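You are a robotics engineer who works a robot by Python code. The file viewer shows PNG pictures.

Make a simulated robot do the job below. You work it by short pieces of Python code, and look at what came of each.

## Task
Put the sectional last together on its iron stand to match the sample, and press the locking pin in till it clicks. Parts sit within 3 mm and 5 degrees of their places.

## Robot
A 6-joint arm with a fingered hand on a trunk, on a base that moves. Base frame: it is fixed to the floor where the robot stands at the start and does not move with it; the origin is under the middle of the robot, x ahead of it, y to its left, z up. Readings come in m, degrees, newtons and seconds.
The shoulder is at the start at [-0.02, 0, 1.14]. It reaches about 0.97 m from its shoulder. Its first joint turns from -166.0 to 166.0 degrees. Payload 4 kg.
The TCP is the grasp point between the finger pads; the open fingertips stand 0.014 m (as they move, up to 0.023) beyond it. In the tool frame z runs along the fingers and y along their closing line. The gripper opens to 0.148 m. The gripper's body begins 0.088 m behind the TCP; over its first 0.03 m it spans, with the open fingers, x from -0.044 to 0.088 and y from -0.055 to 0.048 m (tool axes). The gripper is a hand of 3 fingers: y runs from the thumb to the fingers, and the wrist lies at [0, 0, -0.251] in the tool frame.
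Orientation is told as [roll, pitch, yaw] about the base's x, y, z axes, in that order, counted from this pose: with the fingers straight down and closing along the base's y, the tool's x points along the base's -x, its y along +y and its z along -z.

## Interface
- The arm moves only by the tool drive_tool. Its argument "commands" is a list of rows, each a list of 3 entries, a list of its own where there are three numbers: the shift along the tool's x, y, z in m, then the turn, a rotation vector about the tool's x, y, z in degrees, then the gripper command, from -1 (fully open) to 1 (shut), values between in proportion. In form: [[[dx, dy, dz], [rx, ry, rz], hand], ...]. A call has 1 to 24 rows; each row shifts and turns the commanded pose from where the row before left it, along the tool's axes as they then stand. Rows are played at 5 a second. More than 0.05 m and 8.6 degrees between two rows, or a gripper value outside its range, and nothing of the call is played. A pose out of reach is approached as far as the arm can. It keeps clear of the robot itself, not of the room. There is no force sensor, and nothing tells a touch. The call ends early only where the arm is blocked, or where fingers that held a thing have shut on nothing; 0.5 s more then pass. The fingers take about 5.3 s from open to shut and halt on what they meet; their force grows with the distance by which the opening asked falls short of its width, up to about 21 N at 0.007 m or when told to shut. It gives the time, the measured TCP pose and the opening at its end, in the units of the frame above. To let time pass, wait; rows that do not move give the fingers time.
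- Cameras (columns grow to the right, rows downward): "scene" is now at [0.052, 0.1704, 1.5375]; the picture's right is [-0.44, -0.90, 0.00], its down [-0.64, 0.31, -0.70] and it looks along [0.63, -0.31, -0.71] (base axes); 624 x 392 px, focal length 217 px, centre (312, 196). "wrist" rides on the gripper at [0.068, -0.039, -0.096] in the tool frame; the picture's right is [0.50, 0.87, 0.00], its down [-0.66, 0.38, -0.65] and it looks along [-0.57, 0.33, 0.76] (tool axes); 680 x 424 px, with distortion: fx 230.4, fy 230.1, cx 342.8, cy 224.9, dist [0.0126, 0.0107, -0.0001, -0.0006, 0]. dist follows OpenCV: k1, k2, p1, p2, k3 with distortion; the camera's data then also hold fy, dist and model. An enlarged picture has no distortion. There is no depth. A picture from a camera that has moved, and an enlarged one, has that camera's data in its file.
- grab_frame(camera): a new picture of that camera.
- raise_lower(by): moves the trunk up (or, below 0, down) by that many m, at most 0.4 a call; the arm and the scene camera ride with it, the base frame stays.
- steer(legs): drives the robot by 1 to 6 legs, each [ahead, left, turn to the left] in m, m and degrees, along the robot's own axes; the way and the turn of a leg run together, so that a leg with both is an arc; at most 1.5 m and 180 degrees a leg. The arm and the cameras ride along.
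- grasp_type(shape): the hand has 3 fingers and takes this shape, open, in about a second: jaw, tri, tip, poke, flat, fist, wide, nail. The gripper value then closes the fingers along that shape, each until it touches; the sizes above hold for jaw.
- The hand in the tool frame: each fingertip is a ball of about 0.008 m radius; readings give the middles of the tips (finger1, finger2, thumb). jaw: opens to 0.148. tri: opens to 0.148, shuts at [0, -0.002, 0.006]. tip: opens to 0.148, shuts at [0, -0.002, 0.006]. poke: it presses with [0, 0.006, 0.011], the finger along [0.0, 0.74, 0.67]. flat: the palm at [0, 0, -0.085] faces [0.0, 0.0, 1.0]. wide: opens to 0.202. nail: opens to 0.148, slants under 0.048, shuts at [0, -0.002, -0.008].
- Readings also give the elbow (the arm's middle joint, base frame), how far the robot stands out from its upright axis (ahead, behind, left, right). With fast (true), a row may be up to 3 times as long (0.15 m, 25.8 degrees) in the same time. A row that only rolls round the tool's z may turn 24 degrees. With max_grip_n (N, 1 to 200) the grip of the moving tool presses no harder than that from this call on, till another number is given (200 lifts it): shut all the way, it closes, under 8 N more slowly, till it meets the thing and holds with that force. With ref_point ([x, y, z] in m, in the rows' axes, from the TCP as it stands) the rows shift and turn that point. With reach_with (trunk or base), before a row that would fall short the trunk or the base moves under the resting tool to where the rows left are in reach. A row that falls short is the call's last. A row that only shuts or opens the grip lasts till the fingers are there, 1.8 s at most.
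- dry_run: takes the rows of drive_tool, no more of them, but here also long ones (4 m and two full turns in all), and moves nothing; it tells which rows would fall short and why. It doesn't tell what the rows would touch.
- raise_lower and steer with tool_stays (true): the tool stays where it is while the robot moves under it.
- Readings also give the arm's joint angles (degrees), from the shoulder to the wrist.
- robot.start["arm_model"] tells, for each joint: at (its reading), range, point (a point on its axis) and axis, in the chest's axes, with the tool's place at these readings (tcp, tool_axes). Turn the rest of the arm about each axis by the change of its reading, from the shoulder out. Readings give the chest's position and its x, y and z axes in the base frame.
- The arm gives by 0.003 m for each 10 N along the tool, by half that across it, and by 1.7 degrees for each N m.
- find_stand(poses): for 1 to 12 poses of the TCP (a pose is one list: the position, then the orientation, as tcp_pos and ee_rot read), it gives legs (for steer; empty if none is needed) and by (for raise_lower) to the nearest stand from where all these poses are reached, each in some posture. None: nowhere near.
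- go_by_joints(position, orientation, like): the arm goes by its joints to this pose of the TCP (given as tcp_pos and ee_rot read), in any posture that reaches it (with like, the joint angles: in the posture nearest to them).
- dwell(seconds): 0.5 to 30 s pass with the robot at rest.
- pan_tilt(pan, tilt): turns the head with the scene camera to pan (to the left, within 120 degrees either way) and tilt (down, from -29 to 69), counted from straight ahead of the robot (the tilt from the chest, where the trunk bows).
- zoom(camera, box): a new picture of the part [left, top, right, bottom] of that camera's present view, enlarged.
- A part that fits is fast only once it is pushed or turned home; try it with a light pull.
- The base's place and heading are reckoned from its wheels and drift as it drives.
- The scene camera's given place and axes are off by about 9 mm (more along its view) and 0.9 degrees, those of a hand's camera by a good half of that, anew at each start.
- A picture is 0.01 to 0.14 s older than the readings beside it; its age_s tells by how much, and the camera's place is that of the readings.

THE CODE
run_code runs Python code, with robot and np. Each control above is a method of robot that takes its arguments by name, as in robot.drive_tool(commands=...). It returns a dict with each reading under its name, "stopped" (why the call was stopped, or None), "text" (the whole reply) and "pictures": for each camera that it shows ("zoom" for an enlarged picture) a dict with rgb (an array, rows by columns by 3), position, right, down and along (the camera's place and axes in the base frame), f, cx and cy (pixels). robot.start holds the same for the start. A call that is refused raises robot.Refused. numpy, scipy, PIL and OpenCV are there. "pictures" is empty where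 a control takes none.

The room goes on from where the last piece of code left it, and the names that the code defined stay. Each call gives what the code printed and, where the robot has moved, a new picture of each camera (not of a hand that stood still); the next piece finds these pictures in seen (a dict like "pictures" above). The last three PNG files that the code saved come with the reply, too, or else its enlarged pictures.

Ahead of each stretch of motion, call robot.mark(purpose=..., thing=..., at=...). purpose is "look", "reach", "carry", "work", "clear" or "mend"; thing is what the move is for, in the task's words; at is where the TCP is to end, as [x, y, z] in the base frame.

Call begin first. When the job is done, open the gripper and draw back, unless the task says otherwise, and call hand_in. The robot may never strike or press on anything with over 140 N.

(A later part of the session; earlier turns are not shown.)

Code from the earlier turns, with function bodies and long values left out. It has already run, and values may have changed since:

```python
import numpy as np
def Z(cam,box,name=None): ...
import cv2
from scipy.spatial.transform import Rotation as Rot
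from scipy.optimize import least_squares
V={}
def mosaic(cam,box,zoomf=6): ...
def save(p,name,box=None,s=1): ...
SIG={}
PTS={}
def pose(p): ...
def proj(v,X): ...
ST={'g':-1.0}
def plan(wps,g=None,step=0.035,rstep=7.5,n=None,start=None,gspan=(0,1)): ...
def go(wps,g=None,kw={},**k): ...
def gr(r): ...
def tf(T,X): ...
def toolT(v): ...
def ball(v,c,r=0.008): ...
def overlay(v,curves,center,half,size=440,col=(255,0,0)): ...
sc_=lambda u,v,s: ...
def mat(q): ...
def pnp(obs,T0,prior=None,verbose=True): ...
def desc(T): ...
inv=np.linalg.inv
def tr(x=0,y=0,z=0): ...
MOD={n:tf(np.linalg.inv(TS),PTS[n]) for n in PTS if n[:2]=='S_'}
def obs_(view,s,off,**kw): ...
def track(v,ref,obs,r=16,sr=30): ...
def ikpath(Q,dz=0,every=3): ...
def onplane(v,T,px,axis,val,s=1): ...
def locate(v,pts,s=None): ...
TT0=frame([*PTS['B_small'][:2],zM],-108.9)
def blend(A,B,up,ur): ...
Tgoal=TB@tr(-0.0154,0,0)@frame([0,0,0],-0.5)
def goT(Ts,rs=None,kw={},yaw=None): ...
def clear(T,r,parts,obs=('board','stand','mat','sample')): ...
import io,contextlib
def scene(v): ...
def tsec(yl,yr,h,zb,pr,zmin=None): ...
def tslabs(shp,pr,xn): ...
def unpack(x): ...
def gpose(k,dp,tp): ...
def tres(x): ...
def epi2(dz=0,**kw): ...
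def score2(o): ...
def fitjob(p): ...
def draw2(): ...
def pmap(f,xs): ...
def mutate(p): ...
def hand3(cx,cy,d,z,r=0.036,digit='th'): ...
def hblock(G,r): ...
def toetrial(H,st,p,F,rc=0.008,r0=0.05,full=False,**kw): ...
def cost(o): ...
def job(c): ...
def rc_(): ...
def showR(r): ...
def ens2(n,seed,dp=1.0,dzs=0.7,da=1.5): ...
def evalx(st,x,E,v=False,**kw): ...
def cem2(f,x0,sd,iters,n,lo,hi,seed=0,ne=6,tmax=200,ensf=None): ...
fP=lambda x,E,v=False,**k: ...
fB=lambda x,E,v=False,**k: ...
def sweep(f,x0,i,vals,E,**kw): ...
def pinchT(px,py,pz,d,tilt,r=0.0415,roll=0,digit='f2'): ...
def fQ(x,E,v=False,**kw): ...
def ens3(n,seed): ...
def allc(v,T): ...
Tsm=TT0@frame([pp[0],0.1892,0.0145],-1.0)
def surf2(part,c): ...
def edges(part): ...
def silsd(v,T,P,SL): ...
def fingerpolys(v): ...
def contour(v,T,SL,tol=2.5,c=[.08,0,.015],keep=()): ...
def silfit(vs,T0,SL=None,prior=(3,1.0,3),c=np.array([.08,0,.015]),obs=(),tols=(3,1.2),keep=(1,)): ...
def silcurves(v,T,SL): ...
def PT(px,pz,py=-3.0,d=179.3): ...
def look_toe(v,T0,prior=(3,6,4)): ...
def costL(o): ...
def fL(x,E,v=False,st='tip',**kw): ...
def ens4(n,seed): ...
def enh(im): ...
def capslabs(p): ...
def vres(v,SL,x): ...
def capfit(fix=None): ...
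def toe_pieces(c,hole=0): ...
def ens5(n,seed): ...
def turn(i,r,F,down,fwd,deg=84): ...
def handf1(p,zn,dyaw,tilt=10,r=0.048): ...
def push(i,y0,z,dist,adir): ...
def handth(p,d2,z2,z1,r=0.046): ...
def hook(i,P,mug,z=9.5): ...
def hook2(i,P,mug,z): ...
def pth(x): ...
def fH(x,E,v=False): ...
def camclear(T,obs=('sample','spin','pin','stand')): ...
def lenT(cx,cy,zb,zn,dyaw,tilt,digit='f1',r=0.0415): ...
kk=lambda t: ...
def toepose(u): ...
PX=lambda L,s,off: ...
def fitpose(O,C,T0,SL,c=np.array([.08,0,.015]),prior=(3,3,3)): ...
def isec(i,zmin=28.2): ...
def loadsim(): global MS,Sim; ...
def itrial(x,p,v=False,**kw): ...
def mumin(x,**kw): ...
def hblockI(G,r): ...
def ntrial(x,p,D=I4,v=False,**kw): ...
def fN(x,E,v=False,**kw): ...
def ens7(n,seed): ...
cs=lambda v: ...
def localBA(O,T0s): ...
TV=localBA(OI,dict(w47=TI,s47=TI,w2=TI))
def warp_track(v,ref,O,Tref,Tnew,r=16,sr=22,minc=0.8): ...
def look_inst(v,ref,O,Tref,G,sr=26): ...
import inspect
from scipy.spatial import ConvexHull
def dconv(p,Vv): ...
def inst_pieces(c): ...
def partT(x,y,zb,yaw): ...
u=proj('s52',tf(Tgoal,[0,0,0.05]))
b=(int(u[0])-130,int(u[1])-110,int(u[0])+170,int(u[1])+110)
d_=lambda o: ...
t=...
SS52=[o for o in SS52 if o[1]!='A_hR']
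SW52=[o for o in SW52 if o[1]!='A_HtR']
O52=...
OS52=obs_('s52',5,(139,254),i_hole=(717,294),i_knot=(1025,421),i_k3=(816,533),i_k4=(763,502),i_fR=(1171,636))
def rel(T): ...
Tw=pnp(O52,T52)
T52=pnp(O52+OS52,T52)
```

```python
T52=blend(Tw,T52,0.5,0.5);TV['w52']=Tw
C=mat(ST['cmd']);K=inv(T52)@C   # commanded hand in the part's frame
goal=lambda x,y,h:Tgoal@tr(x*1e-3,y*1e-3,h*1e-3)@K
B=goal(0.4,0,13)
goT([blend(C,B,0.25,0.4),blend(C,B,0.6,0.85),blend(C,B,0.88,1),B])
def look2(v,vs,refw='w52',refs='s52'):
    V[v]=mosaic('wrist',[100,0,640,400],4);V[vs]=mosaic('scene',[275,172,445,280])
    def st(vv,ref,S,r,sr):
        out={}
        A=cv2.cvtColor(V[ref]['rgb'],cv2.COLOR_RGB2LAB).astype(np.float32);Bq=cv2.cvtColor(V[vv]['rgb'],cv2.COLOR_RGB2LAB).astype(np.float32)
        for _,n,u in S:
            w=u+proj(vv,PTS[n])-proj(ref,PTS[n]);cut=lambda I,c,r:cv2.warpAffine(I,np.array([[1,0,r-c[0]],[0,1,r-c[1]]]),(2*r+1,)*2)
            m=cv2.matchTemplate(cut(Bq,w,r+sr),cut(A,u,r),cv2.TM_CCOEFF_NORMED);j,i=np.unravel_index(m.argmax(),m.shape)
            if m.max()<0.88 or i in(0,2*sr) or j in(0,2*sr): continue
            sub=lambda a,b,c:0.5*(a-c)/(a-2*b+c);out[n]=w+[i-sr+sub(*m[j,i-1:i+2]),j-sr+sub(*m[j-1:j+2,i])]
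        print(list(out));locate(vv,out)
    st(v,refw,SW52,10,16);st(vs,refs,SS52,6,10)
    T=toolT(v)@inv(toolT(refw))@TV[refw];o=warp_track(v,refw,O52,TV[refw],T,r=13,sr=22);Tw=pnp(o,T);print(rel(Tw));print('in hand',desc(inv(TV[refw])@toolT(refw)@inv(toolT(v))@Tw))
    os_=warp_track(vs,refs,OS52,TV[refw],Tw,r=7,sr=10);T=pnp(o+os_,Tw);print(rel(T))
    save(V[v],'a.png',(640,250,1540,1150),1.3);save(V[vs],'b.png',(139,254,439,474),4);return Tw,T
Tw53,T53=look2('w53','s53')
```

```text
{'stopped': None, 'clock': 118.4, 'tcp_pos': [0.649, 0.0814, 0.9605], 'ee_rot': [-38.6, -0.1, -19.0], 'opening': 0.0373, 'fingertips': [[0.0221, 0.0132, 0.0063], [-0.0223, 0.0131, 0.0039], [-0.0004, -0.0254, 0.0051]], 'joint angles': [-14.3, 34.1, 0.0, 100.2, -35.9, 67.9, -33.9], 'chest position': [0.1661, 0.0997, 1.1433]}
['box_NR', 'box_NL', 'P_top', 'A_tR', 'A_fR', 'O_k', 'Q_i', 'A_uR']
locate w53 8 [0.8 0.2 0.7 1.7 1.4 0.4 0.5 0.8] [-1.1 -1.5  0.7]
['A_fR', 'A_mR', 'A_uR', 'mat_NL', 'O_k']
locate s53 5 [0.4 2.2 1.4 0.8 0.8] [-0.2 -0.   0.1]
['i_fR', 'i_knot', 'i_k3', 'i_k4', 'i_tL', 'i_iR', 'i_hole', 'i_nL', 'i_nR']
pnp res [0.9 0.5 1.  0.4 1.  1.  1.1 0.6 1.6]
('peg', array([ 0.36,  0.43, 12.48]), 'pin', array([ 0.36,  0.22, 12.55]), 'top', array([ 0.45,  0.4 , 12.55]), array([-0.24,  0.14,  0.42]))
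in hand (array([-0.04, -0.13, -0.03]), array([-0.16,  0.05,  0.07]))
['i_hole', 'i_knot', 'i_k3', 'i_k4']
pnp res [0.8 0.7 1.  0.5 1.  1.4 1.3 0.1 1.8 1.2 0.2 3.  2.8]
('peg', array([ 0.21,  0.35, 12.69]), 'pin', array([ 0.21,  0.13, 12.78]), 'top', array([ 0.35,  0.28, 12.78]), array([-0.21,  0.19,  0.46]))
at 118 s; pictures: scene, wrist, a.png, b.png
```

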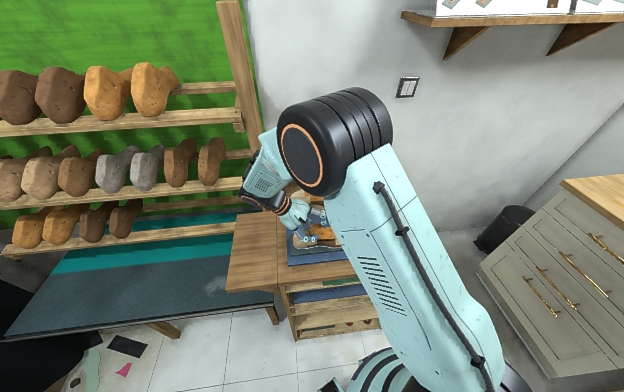

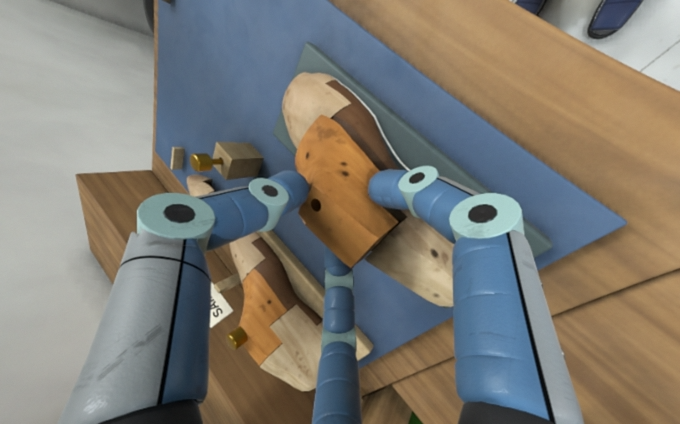

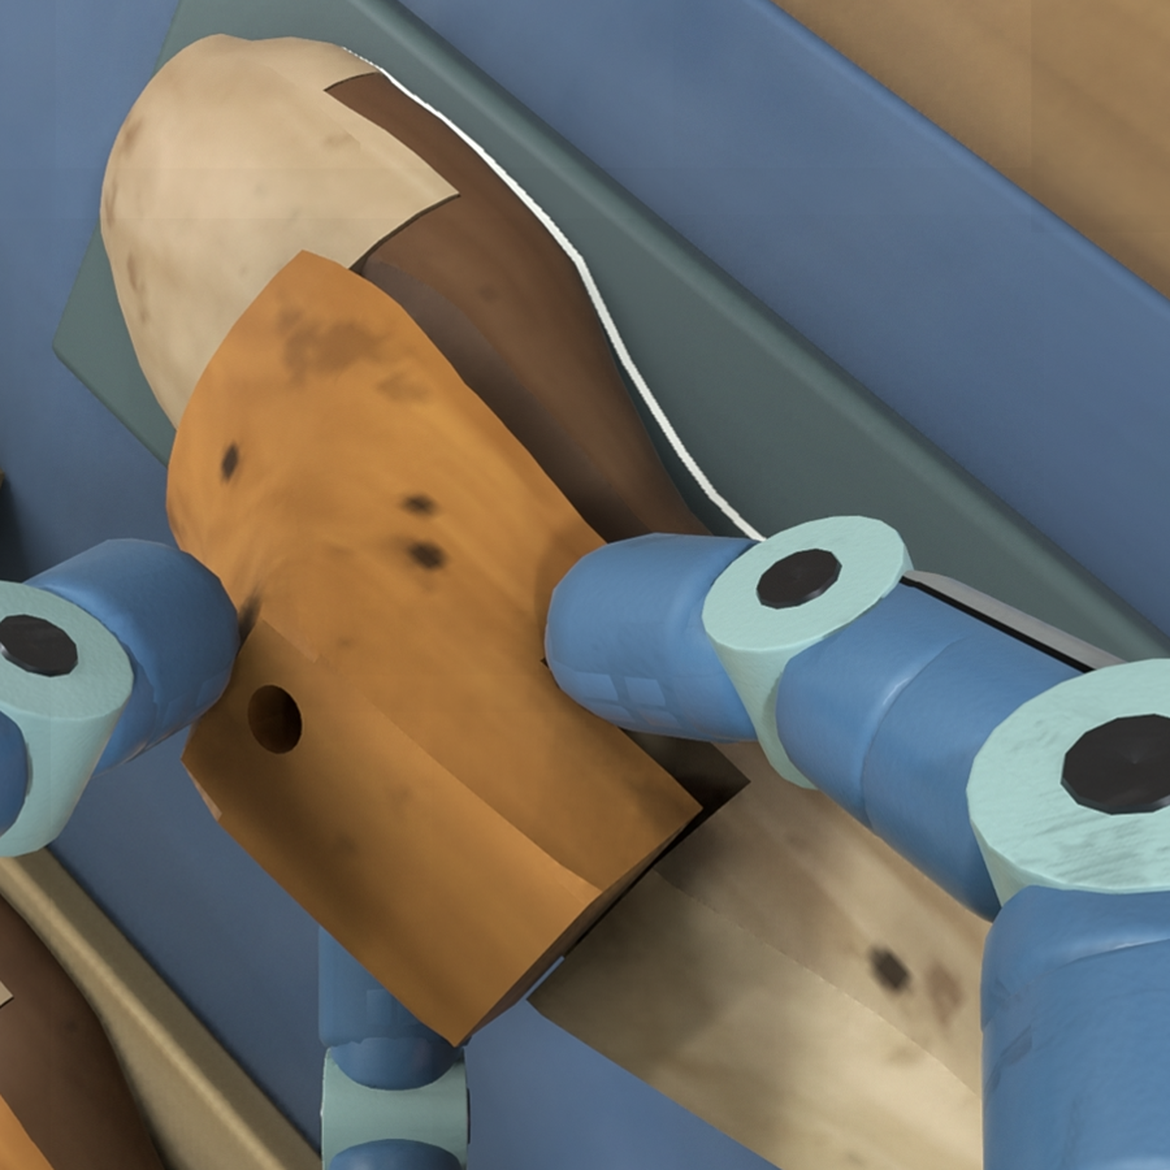

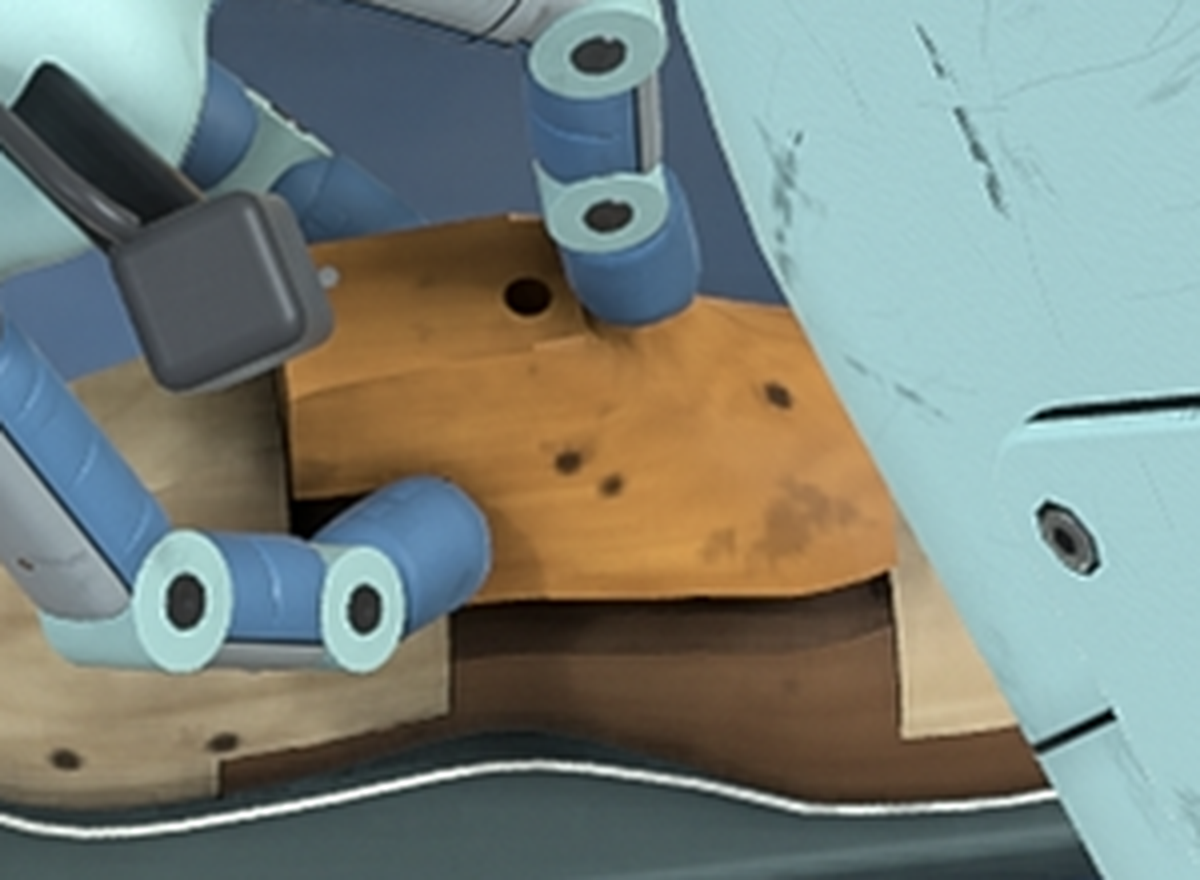

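```python
T53=blend(Tw53,T53,0.5,0.5)
C=mat(ST['cmd']);K=inv(T53)@C;B=goal(0,0,6.0)
goT([blend(C,B,0.3,0.8),blend(C,B,0.7,1),B])
Tw54,T54=look2('w54','s54')
```

```text
{'stopped': None, 'clock': 119.4, 'tcp_pos': [0.6503, 0.0805, 0.9531], 'ee_rot': [-38.6, 0.0, -19.5], 'opening': 0.0373, 'fingertips': [[0.0221, 0.0132, 0.0063], [-0.0223, 0.0131, 0.0039], [-0.0004, -0.0254, 0.0051]], 'joint angles': [-14.1, 34.9, 0.0, 99.9, -35.8, 67.5, -33.2], 'chest position': [0.1661, 0.0998, 1.1433]}
['box_NR', 'box_NL', 'P_top', 'A_tR', 'A_fR', 'O_k', 'Q_i', 'A_uR']
locate w54 8 [0.7 0.3 2.8 1.5 1.5 0.3 0.2 2.4] [ 0.8 -0.9  0.4]
['A_fR', 'A_mR', 'A_uR', 'mat_NL', 'O_k']
locate s54 5 [1.4 5.9 1.3 0.8 3. ] [-0.  -0.1  0.2]
['i_fR', 'i_knot', 'i_k3', 'i_k4', 'i_tL', 'i_iR', 'i_hole', 'i_nL', 'i_nR']
pnp res [0.7 0.1 0.9 0.4 0.7 0.8 0.6 0.4 1.6]
('peg', array([0.49, 0.25, 6.37]), 'pin', array([0.49, 0.23, 6.36]), 'top', array([0.49, 0.42, 6.36]), array([-0.26, -0.01,  0.04]))
in hand (array([ 0.15, -0.14, -0.05]), array([-0.16, -0.09,  0.17]))
['i_hole', 'i_knot', 'i_k3', 'i_k4']
pnp res [0.8 0.6 1.  0.5 1.3 1.3 0.7 0.6 2.  3.3 2.5 5.  4.8]
('peg', array([0.25, 0.14, 6.72]), 'pin', array([0.25, 0.07, 6.76]), 'top', array([0.31, 0.21, 6.76]), array([-0.2 ,  0.09,  0.14]))
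at 119 s; pictures: scene, wrist, a.png, b.png
```

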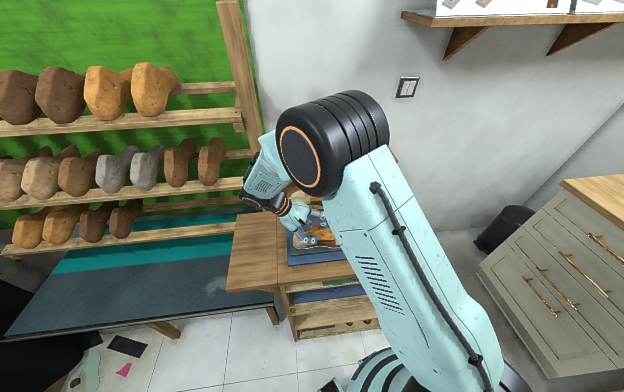

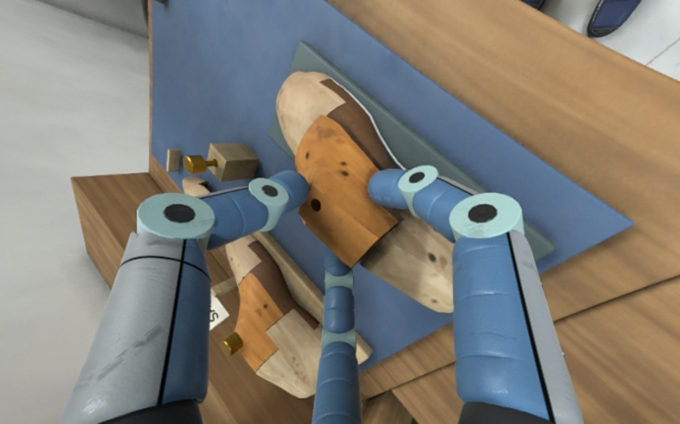

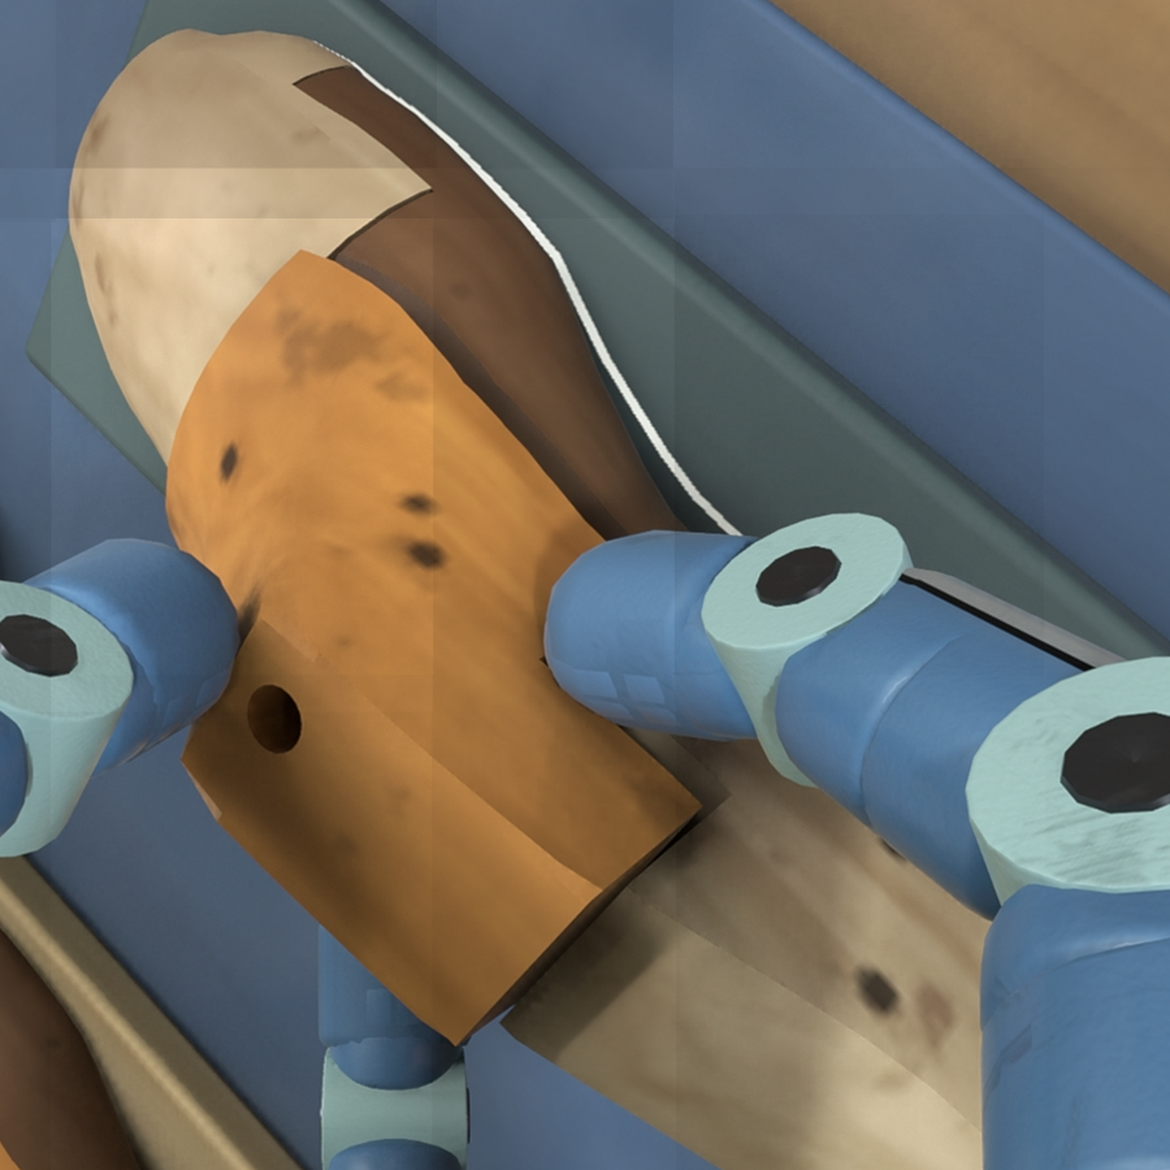

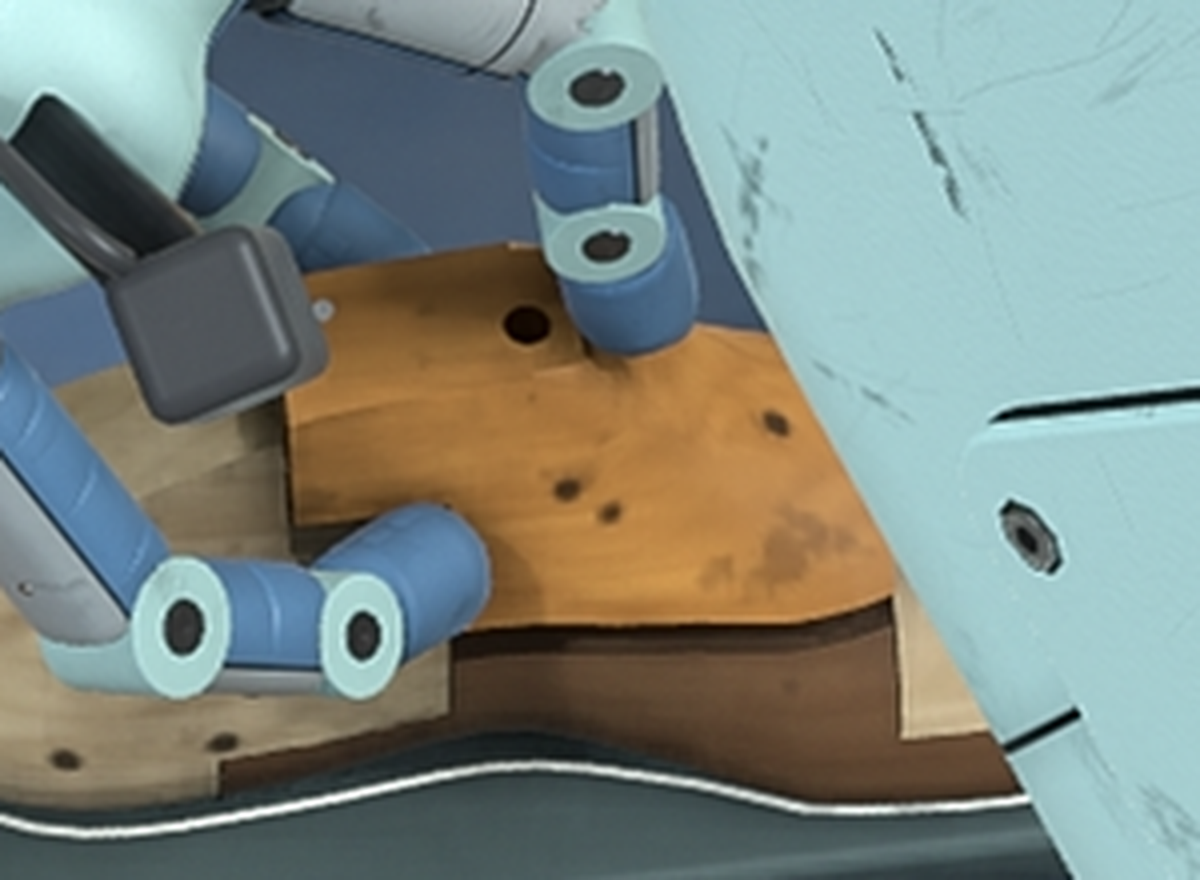

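```python
C=mat(ST['cmd']);K=inv(Tw54)@C;B=goal(0.2,0.1,1.8)
goT([blend(C,B,0.55,1),B])
robot.mark(purpose='clear',thing='instep',at=B[:3,3].tolist())
goT([B,B],[0.030,0.034])
V['w55']=mosaic('wrist',[100,0,640,400],4);V['s55']=mosaic('scene',[275,172,445,280])
save(V['w55'],'a.png',(560,250,1540,1200),1.2);save(V['s55'],'b.png',(139,254,439,474),4)
```

```text
{'stopped': None, 'clock': 120.2, 'tcp_pos': [0.6486, 0.0815, 0.9485], 'ee_rot': [-38.6, -0.7, -19.5], 'opening': 0.0364, 'fingertips': [[0.0229, 0.0125, 0.0064], [-0.0232, 0.012, 0.006], [-0.0007, -0.0237, 0.004]], 'joint angles': [-14.3, 35.2, 0.0, 100.4, -36.3, 66.8, -32.1], 'chest position': [0.166, 0.0997, 1.1433]}
{'stopped': None, 'clock': 121.5, 'tcp_pos': [0.6485, 0.0814, 0.948], 'ee_rot': [-38.6, -0.6, -19.5], 'opening': 0.0512, 'fingertips': [[0.0298, 0.0166, 0.0059], [-0.0283, 0.017, 0.0059], [0.0002, -0.0326, 0.0056]], 'joint angles': [-14.3, 35.3, 0.0, 100.4, -36.3, 66.7, -32.2], 'chest position': [0.1661, 0.0998, 1.1433]}
at 122 s; pictures: scene, wrist, a.png, b.png
```

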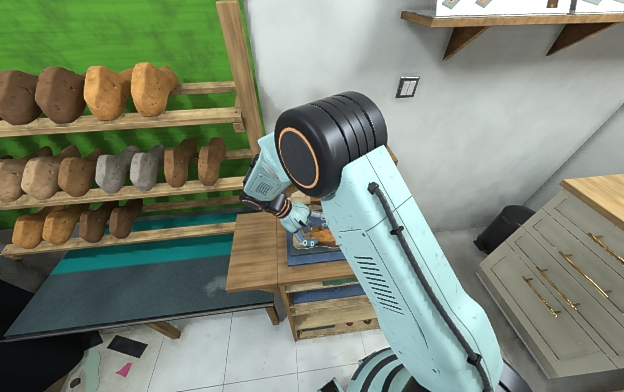

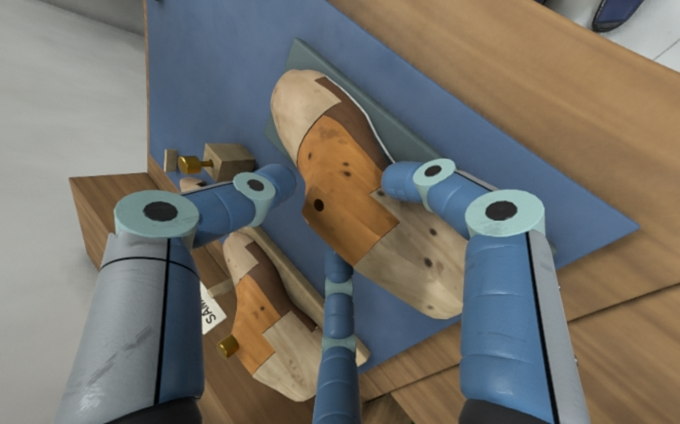

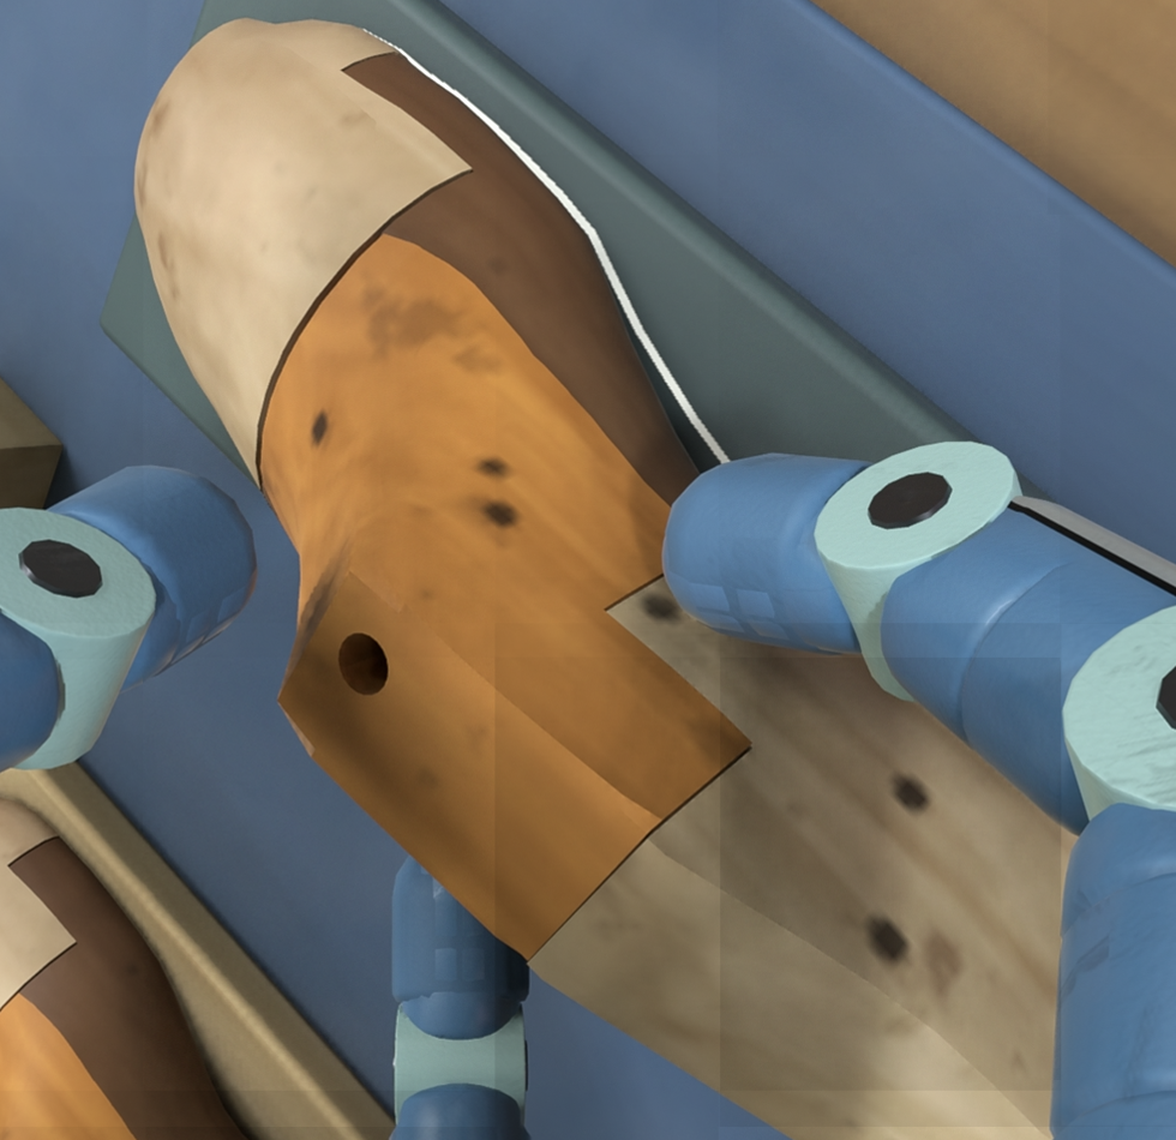

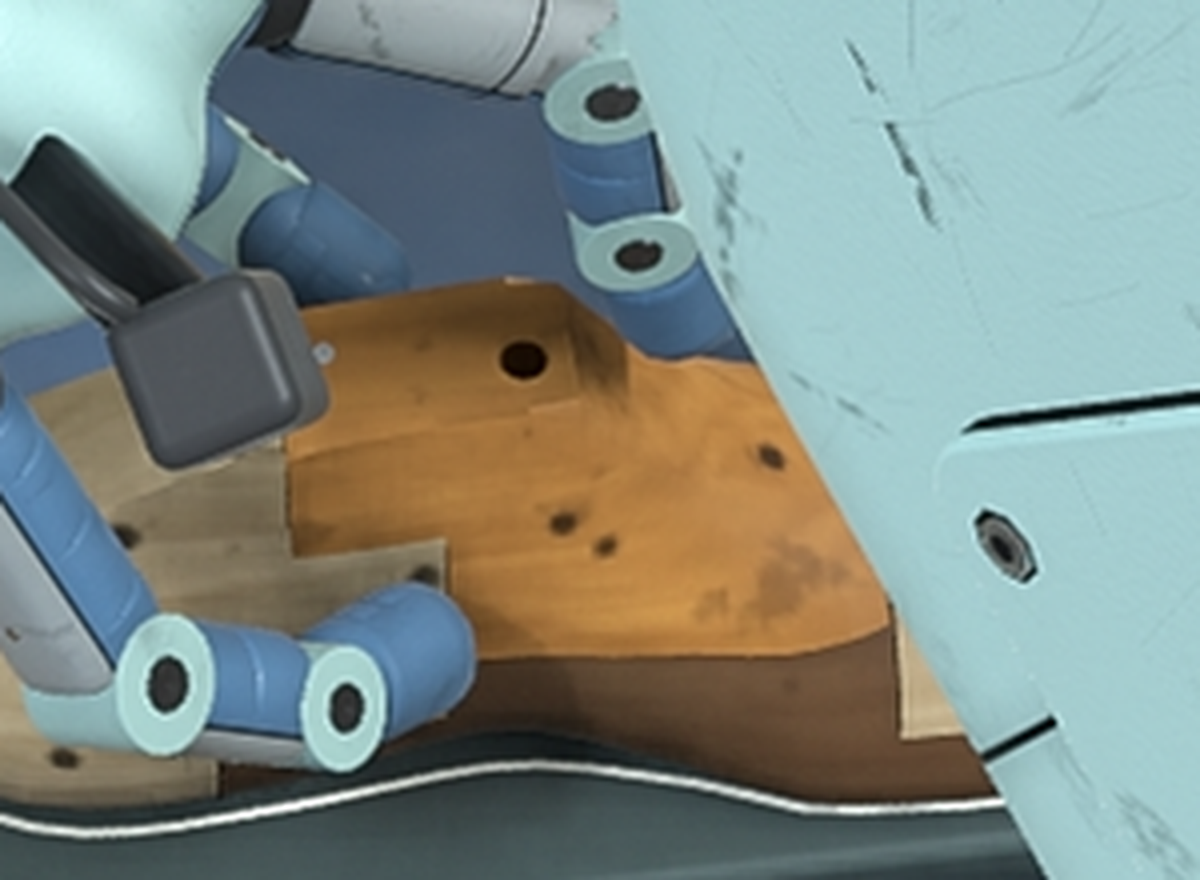

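```python
Tw55,T55=look2('w55','s55')
for v in('w52','w55'): print(v,proj(v,PTS['P_top']),proj(v,tf(Tsm,[0,0,0.075])))
p=Z('wrist',[165,125,165+680/6,125+424/6]);V['z55']=dict(p,cam='wrist',tcp=V['w55']['tcp'],rot=V['w55']['rot'],R=V['w55']['R'],P=V['w55']['P'],cx=p['cx']-0.5,cy=p['cy']-0.5)
print(p['rgb'].shape,p['f'])
save(p,'a.png',None,2)
save(np.hstack([overlay(v,[],tf(Tsm,[0,0,0.075]),0.022,600) for v in('w52','w55')]),'b.png')
save(np.hstack([overlay(v,[],PTS['P_top']-[0,0,0.02],0.04,600) for v in('s1','s49')]),'c.png')
```

```text
['box_NR', 'box_NL', 'P_top', 'A_tR', 'A_fR', 'O_k', 'Q_i', 'A_uR']
locate w55 8 [0.6 0.6 2.  1.3 1.5 0.3 0.4 4.2] [ 0.4 -2.2 -0.5]
['A_fR', 'mat_NL', 'O_k']
locate s55 3 [1.8 0.5 2.7] [-0.  -0.  -0.1]
['i_knot', 'i_k3', 'i_k4', 'i_hole', 'i_nL']
pnp res [0.5 0.6 0.1 1.6 1.3]
('peg', array([-0.15, -0.01, -0.54]), 'pin', array([-0.15,  0.11, -0.49]), 'top', array([-0.09,  0.23, -0.49]), array([-0.16,  0.09, -0.26]))
in hand (array([ 0.07, -0.04, -2.52]), array([-0.52, -0.11, -0.07]))
['i_hole', 'i_knot', 'i_k3', 'i_k4']
pnp res [0.9 1.9 1.5 2.4 2.2 1.3 0.9 2.3 1.9]
('peg', array([-1.07, -0.59,  0.79]), 'pin', array([-1.06, -0.55,  0.98]), 'top', array([-0.78, -0.72,  0.98]), array([ 0.24,  0.4 , -0.1 ]))
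w52 [431.6699 643.3963] [ 609.5222 1300.8583]
w55 [324.8089 646.2482] [ 501.6124 1358.8376]
(423, 680, 3) 1378.0
at 122 s; pictures: a.png, b.png, c.png
```

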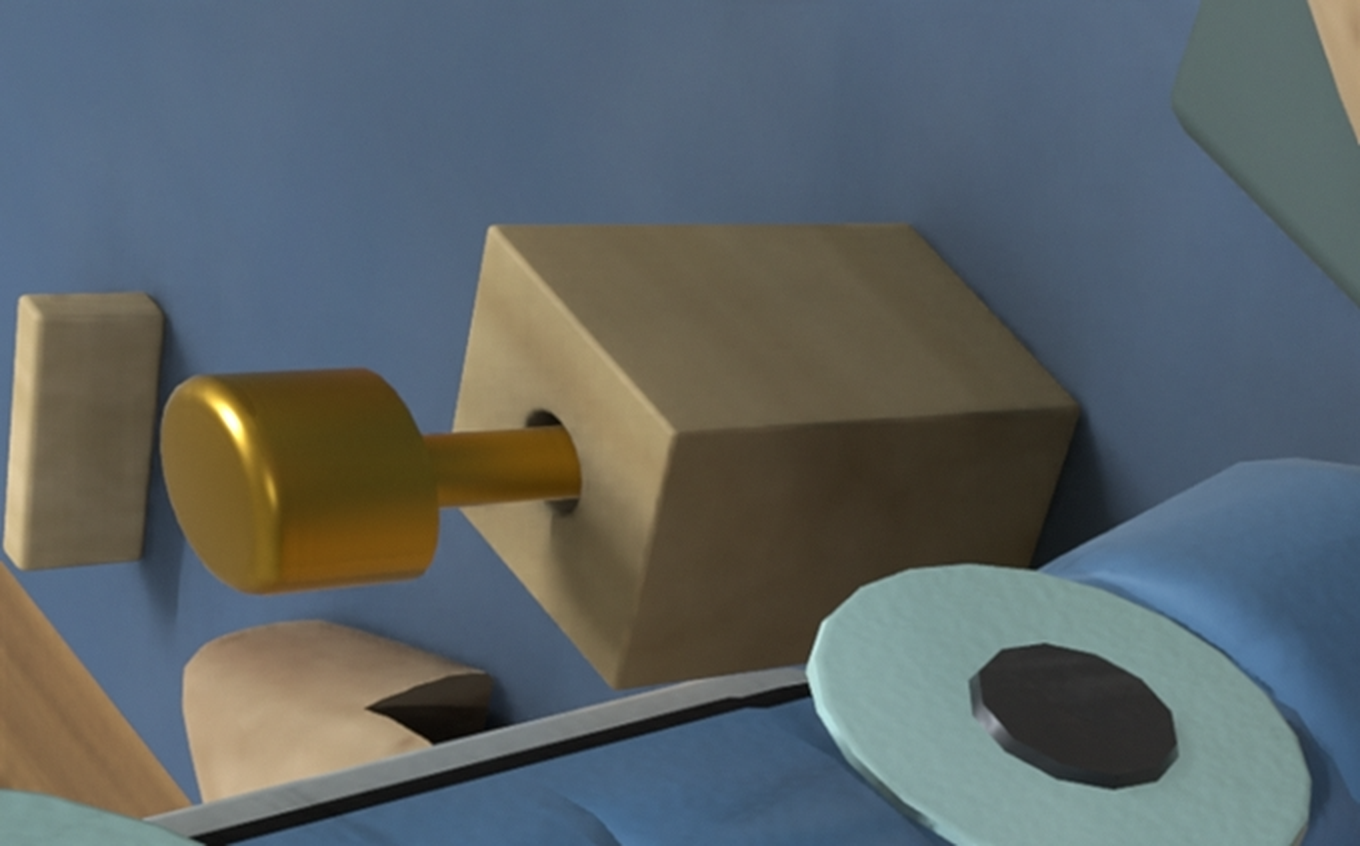

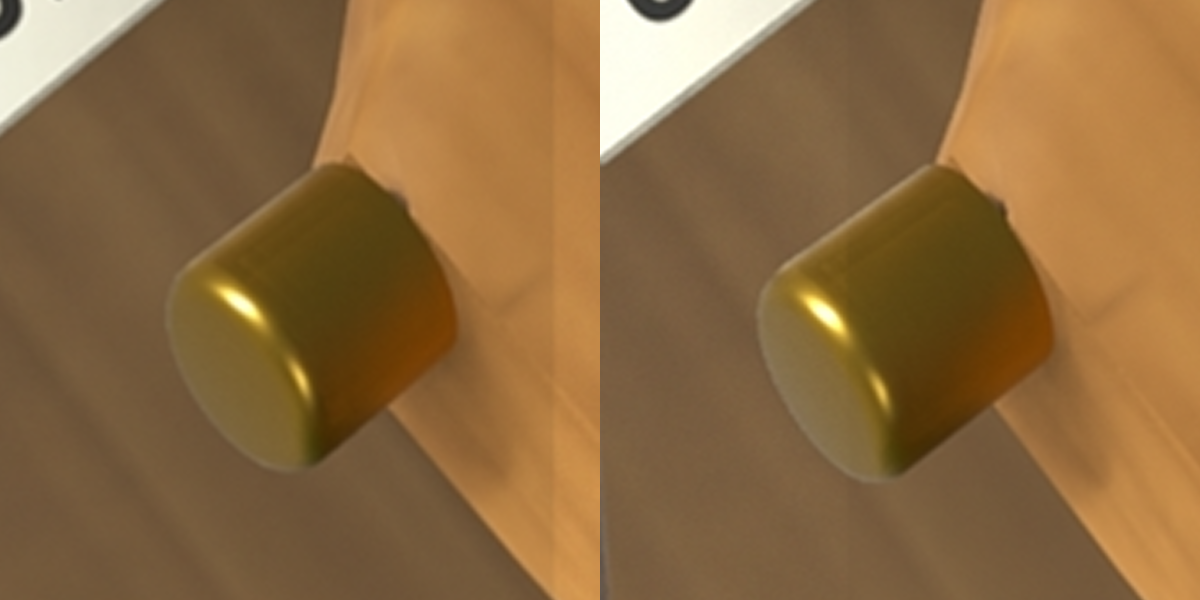

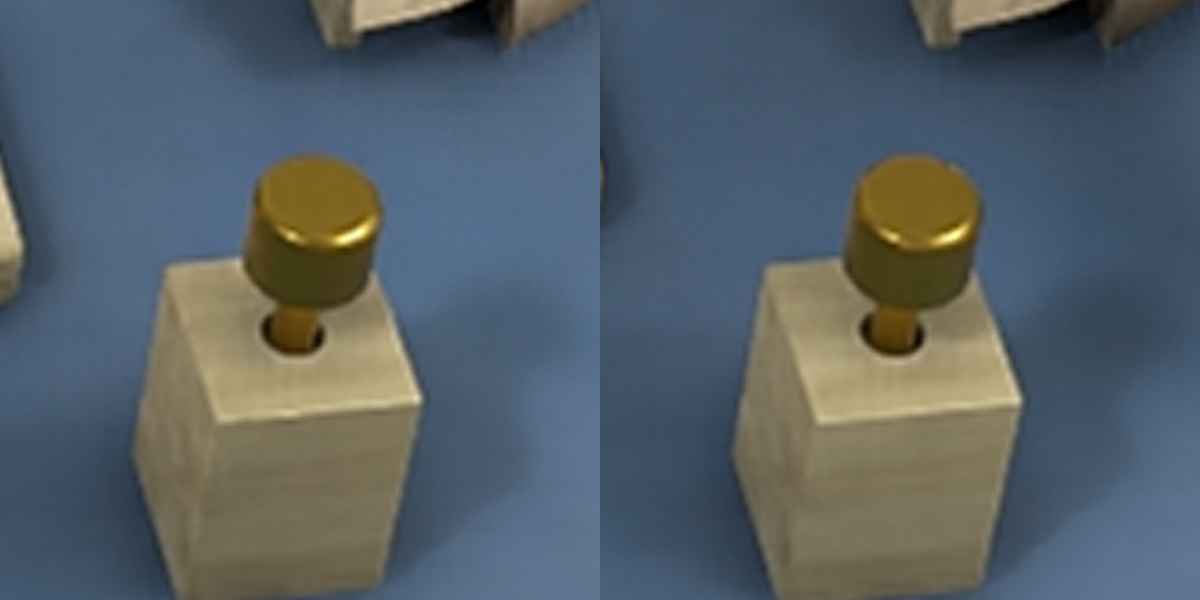

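```python
def ring(r,z,n=48):
    a=np.linspace(0,2*np.pi,n+1);return np.c_[r*np.cos(a),r*np.sin(a),np.full(n+1,z)]
def headpts(R,H,f=0.0015):
    out=[]
    for a in np.linspace(0,np.pi/2,4):
        out+= [ring(R-f+f*np.sin(a),-f+f*np.cos(a)),ring(R-f+f*np.sin(a),-H+f-f*np.cos(a))]
    return np.concatenate(out)
def sdist(v,X,U):
    Hh=ConvexHull(proj(v,X)).equations;return (np.array(U)@Hh[:,:2].T+Hh[:,2]).max(1)
def unov(v,center,half,size,pts):
    p=V[v];u=proj(v,center);R,P=pose(v);r=half*p['f']/((np.array(center)-P)@R[:,2]);s=size/2/r
    return np.array(pts,float)/s+(u-r)
Uz=np.array([sc_(*u,2) for u in[(161,435),(175,387),(230,372),(300,369),(365,368),(400,400),(436,480),(438,540),(420,575),(340,586),(265,594),(215,565),(178,510)]])
Us=np.array([sc_(*u,2) for u in[(440,433),(540,426),(450,506),(560,499)]])
Uc=unov('s49',PTS['P_top']-[0,0,0.02],0.04,600,[(915-600,155),(870-600,170),(852-600,210),(845-600,258),(865-600,295),(910-600,310),(955-600,296),(975-600,262),(983-600,208),(960-600,167)])
def pinT(x):
    T=np.eye(4);T[:3,:3]=Rot.from_rotvec([x[3],x[4],0]).as_matrix();T[:3,3]=x[:3];return T
def res(x):
    T=pinT(x);X=tf(T,headpts(x[5],x[6]));S_=tf(T,np.r_[ring(x[7],-0.005),ring(x[7],-0.05)])
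    return np.r_[sdist('z55',X,Uz),sdist('z55',S_,Us),sdist('s49',X,Uc)*2,x[3:5]/0.03]
s=least_squares(res,np.r_[PTS['P_top'],0,0,0.0085,0.013,0.003],x_scale=1e-3);xp=s.x;print(s.fun.round(1));print((tf(inv(TT0),xp[:3])*1e3).round(2),np.degrees(xp[3:5]).round(1),(xp[5:]*1e3).round(2))
TP=pinT(xp);RH,HH,RS=xp[5:]
# sample
Um=unov('w55',tf(Tsm,[0,0,0.075]),0.022,600,[(758-600,318),(775-600,272),(850-600,216),(935-600,165),(975-600,182),(1035-600,262),(1054-600,330),(1042-600,362),(980-600,417),(905-600,472),(875-600,482),(820-600,455),(775-600,390)])
Tm=lambda x:Tsm@tr(x[0],x[1],x[2])
s=least_squares(lambda x:np.r_[sdist('w55',tf(Tm(x),headpts(RH,x[3])),Um),x[:2]/0.001],[0,0,0.083,HH],x_scale=1e-3);print(s.fun.round(1),(s.x*1e3).round(1))
save(overlay('w55',[tf(Tm(s.x),ring(RH,-0.001)),tf(Tm(s.x),ring(RH,-s.x[3]+0.001))]+[ball('w55',tf(Tsm,MOD[n]),0.0006) for n in('i_nR','i_tR','i_iR','i_fR','i_tL')],tf(Tsm,[0,0,0.06]),0.06,1000),'a.png')
```

```text
[ 1.4  1.  -0.6 -0.5  0.7 -1.4 -0.5  0.4  1.5 -0.   0.3 -2.6 -0.1 -0.5  0.1 -0.2  0.7 -0.4 -1.1 -0.7 -0.5  1.1  0.9 -0.2  0.3 -0.5  0.7  0.1 -0.1]
[132.18  93.41  67.19] [ 0.2 -0.1] [ 8.52 13.36  3.  ]
[-1.1 -0.3  0.5  0.4 -0.1 -0.3  0.2 -0.   0.9 -0.  -0.8  0.6  0.8 -1.5  0.1] [-1.5  0.1 82.3 13.7]
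at 122 s; pictures: a.png
```

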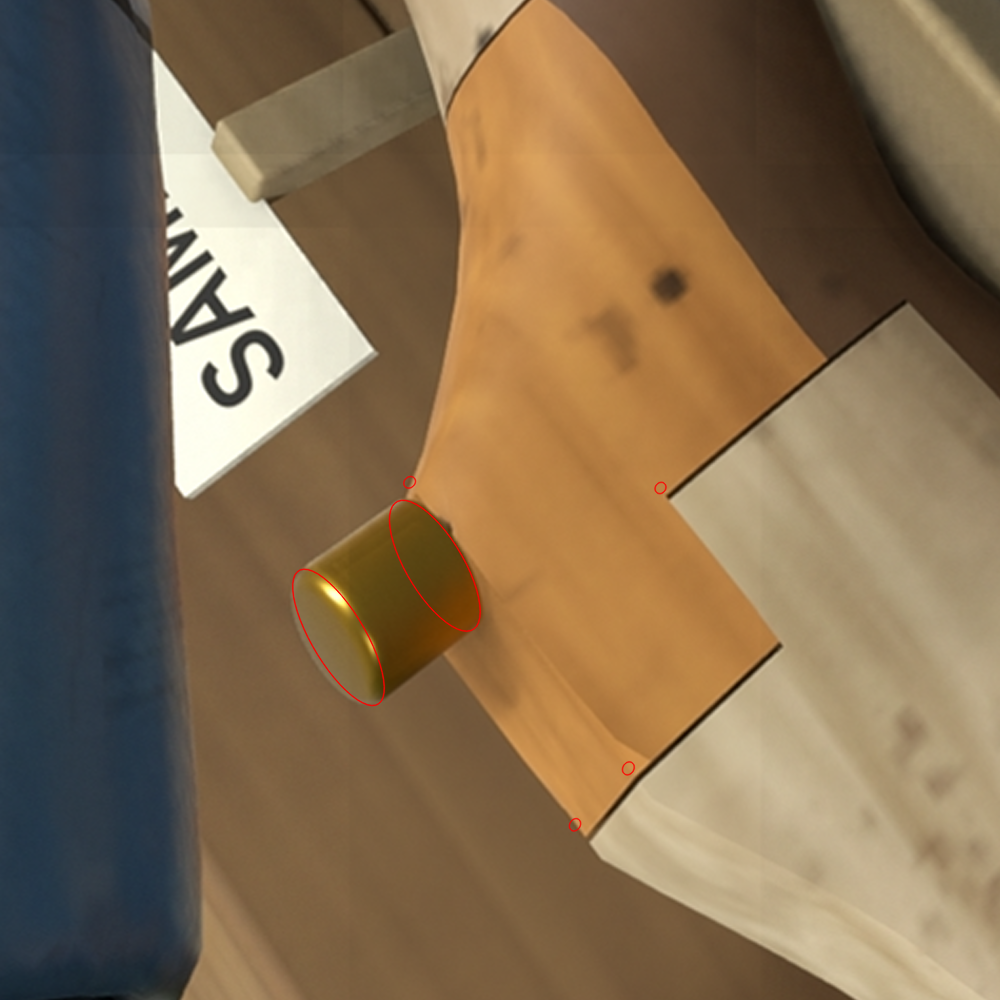

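```python
q0=ST['cmd'].copy();print(q0.round(4))
Ptop=xp[:3].copy()
W=lambda x,y,h:tf(TT0,np.array([x,y,h])*1e-3)
c=tf(inv(TT0),q0[:3])*1e3;print(c)
wps=[np.r_[W(c[0]+2,c[1],c[2]+24),q0[3]+4,q0[4],q0[5]],np.r_[W(c[0]+22,c[1]+10,120),-24,0,-9],np.r_[W(95,70,122),-6,0,20],np.r_[W(129,91.5,100),0,0,32],np.r_[W(132.2,93.4,78),0,0,33]]
rows,Q=plan(wps,gr(0.025),start=q0,step=0.025,rstep=7.5,gspan=(0.25,0.7));print(len(rows));ikpath(Q,every=2)
for i,q in enumerate(Q):
    T=mat(q);r=0.034-0.009*np.clip((i/(len(Q)-1)-0.25)/0.45,0,1)
    print(clear(T,r,[('heel',Tgoal),('inst',Tgoal)],obs=('pin','sample','ptoe')),camclear(T))
```

```text
[  0.6469   0.0817   0.9474 -38.8082  -0.2597 -19.652 ]
[-24.9438   0.3805  73.8544]
12
[[-14, 35, 100, -36, 67, -32], [-12, 28, 104, -32, 63, -40], [-5, 21, 110, -29, 51, -58], [5, 19, 111, -20, 43, -85], [14, 20, 107, -7, 42, -115], [22, 26, 99, 3, 48, -143], [23, 30, 98, 4, 45, -148], [23, 30, 98, 4, 45, -148]]
heel[3, 2, 34] inst[6, 3, 7] pin 130 sample 115 ptoe 193 cam 86 body 36
heel[7, 6, 42] inst[7, 4, 15] pin 132 sample 119 ptoe 196 cam 97 body 49
heel[20, 21, 60] inst[13, 13, 34] pin 131 sample 128 ptoe 196 cam 119 body 72
heel[32, 32, 72] inst[18, 22, 46] pin 122 sample 132 ptoe 187 cam 132 body 84
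heel[42, 42, 80] inst[19, 27, 53] pin 109 sample 132 ptoe 174 cam 141 body 91
heel[57, 53, 93] inst[30, 36, 68] pin 89 sample 128 ptoe 154 cam 155 body 99
heel[76, 70, 110] inst[49, 52, 83] pin 70 sample 120 ptoe 133 cam 167 body 112
heel[97, 89, 129] inst[64, 70, 97] pin 55 sample 113 ptoe 115 cam 154 body 128
heel[120, 110, 149] inst[82, 86, 113] pin 46 sample 109 ptoe 98 cam 145 body 123
heel[143, 129, 169] inst[100, 98, 129] pin 41 sample 104 ptoe 83 cam 137 body 116
heel[162, 142, 185] inst[114, 106, 141] pin 29 sample 94 ptoe 64 cam 128 body 104
heel[170, 140, 192] inst[116, 104, 143] pin 8 sample 80 ptoe 42 cam 112 body 83
heel[170, 136, 191] inst[114, 102, 142] pin -2 sample 74 ptoe 34 cam 104 body 73
at 122 s; pictures: none, as the robot has not moved
```

```python
robot.mark(purpose='reach',thing='locking pin',at=W(132.2,93.4,67.7).tolist())
go(wps,gr(0.025),start=q0,step=0.025,rstep=7.5,gspan=(0.25,0.7),n=16,kw=dict(max_grip_n=10))
V['w56']=mosaic('wrist',[100,0,640,400],4);scene('s56')
def pincurves(v,T,L=0.054):
    out=[]
    for X in(tf(T,headpts(RH,HH)),tf(T,np.r_[ring(RS,-HH),ring(RS,-HH-L)])):
        h=ConvexHull(proj(v,X)).vertices;out.append(X[np.r_[h,h[0]]])
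    return out
save(np.hstack([overlay(v,pincurves(v,TP),Ptop-[0,0,0.012],0.04,750) for v in('w56','s56')]),'a.png')
save(V['w56'],'b.png',None,0.7)
```

```text
{'stopped': None, 'clock': 125.1, 'tcp_pos': [0.6859, -0.0979, 0.9515], 'ee_rot': [0.2, 0.0, 33.2], 'opening': 0.0328, 'fingertips': [[0.022, 0.0135, 0.0067], [-0.0212, 0.0125, 0.0065], [-0.0002, -0.0251, 0.0053]], 'joint angles': [22.7, 30.6, 0.0, 97.5, 3.9, 45.8, -148.2], 'chest position': [0.1662, 0.0997, 1.1433]}
['P_top', 'mat_FR', 'mat_NL', 'box_NR', 'box_NL', 'O_k', 'Q_b', 'Q_i']
locate s56 8 [ 1.   1.3  0.4  0.6  0.4  0.7 17.4  1.6] [-0.1 -0.2 -0. ]
at 125 s; pictures: scene, wrist, a.png, b.png
```

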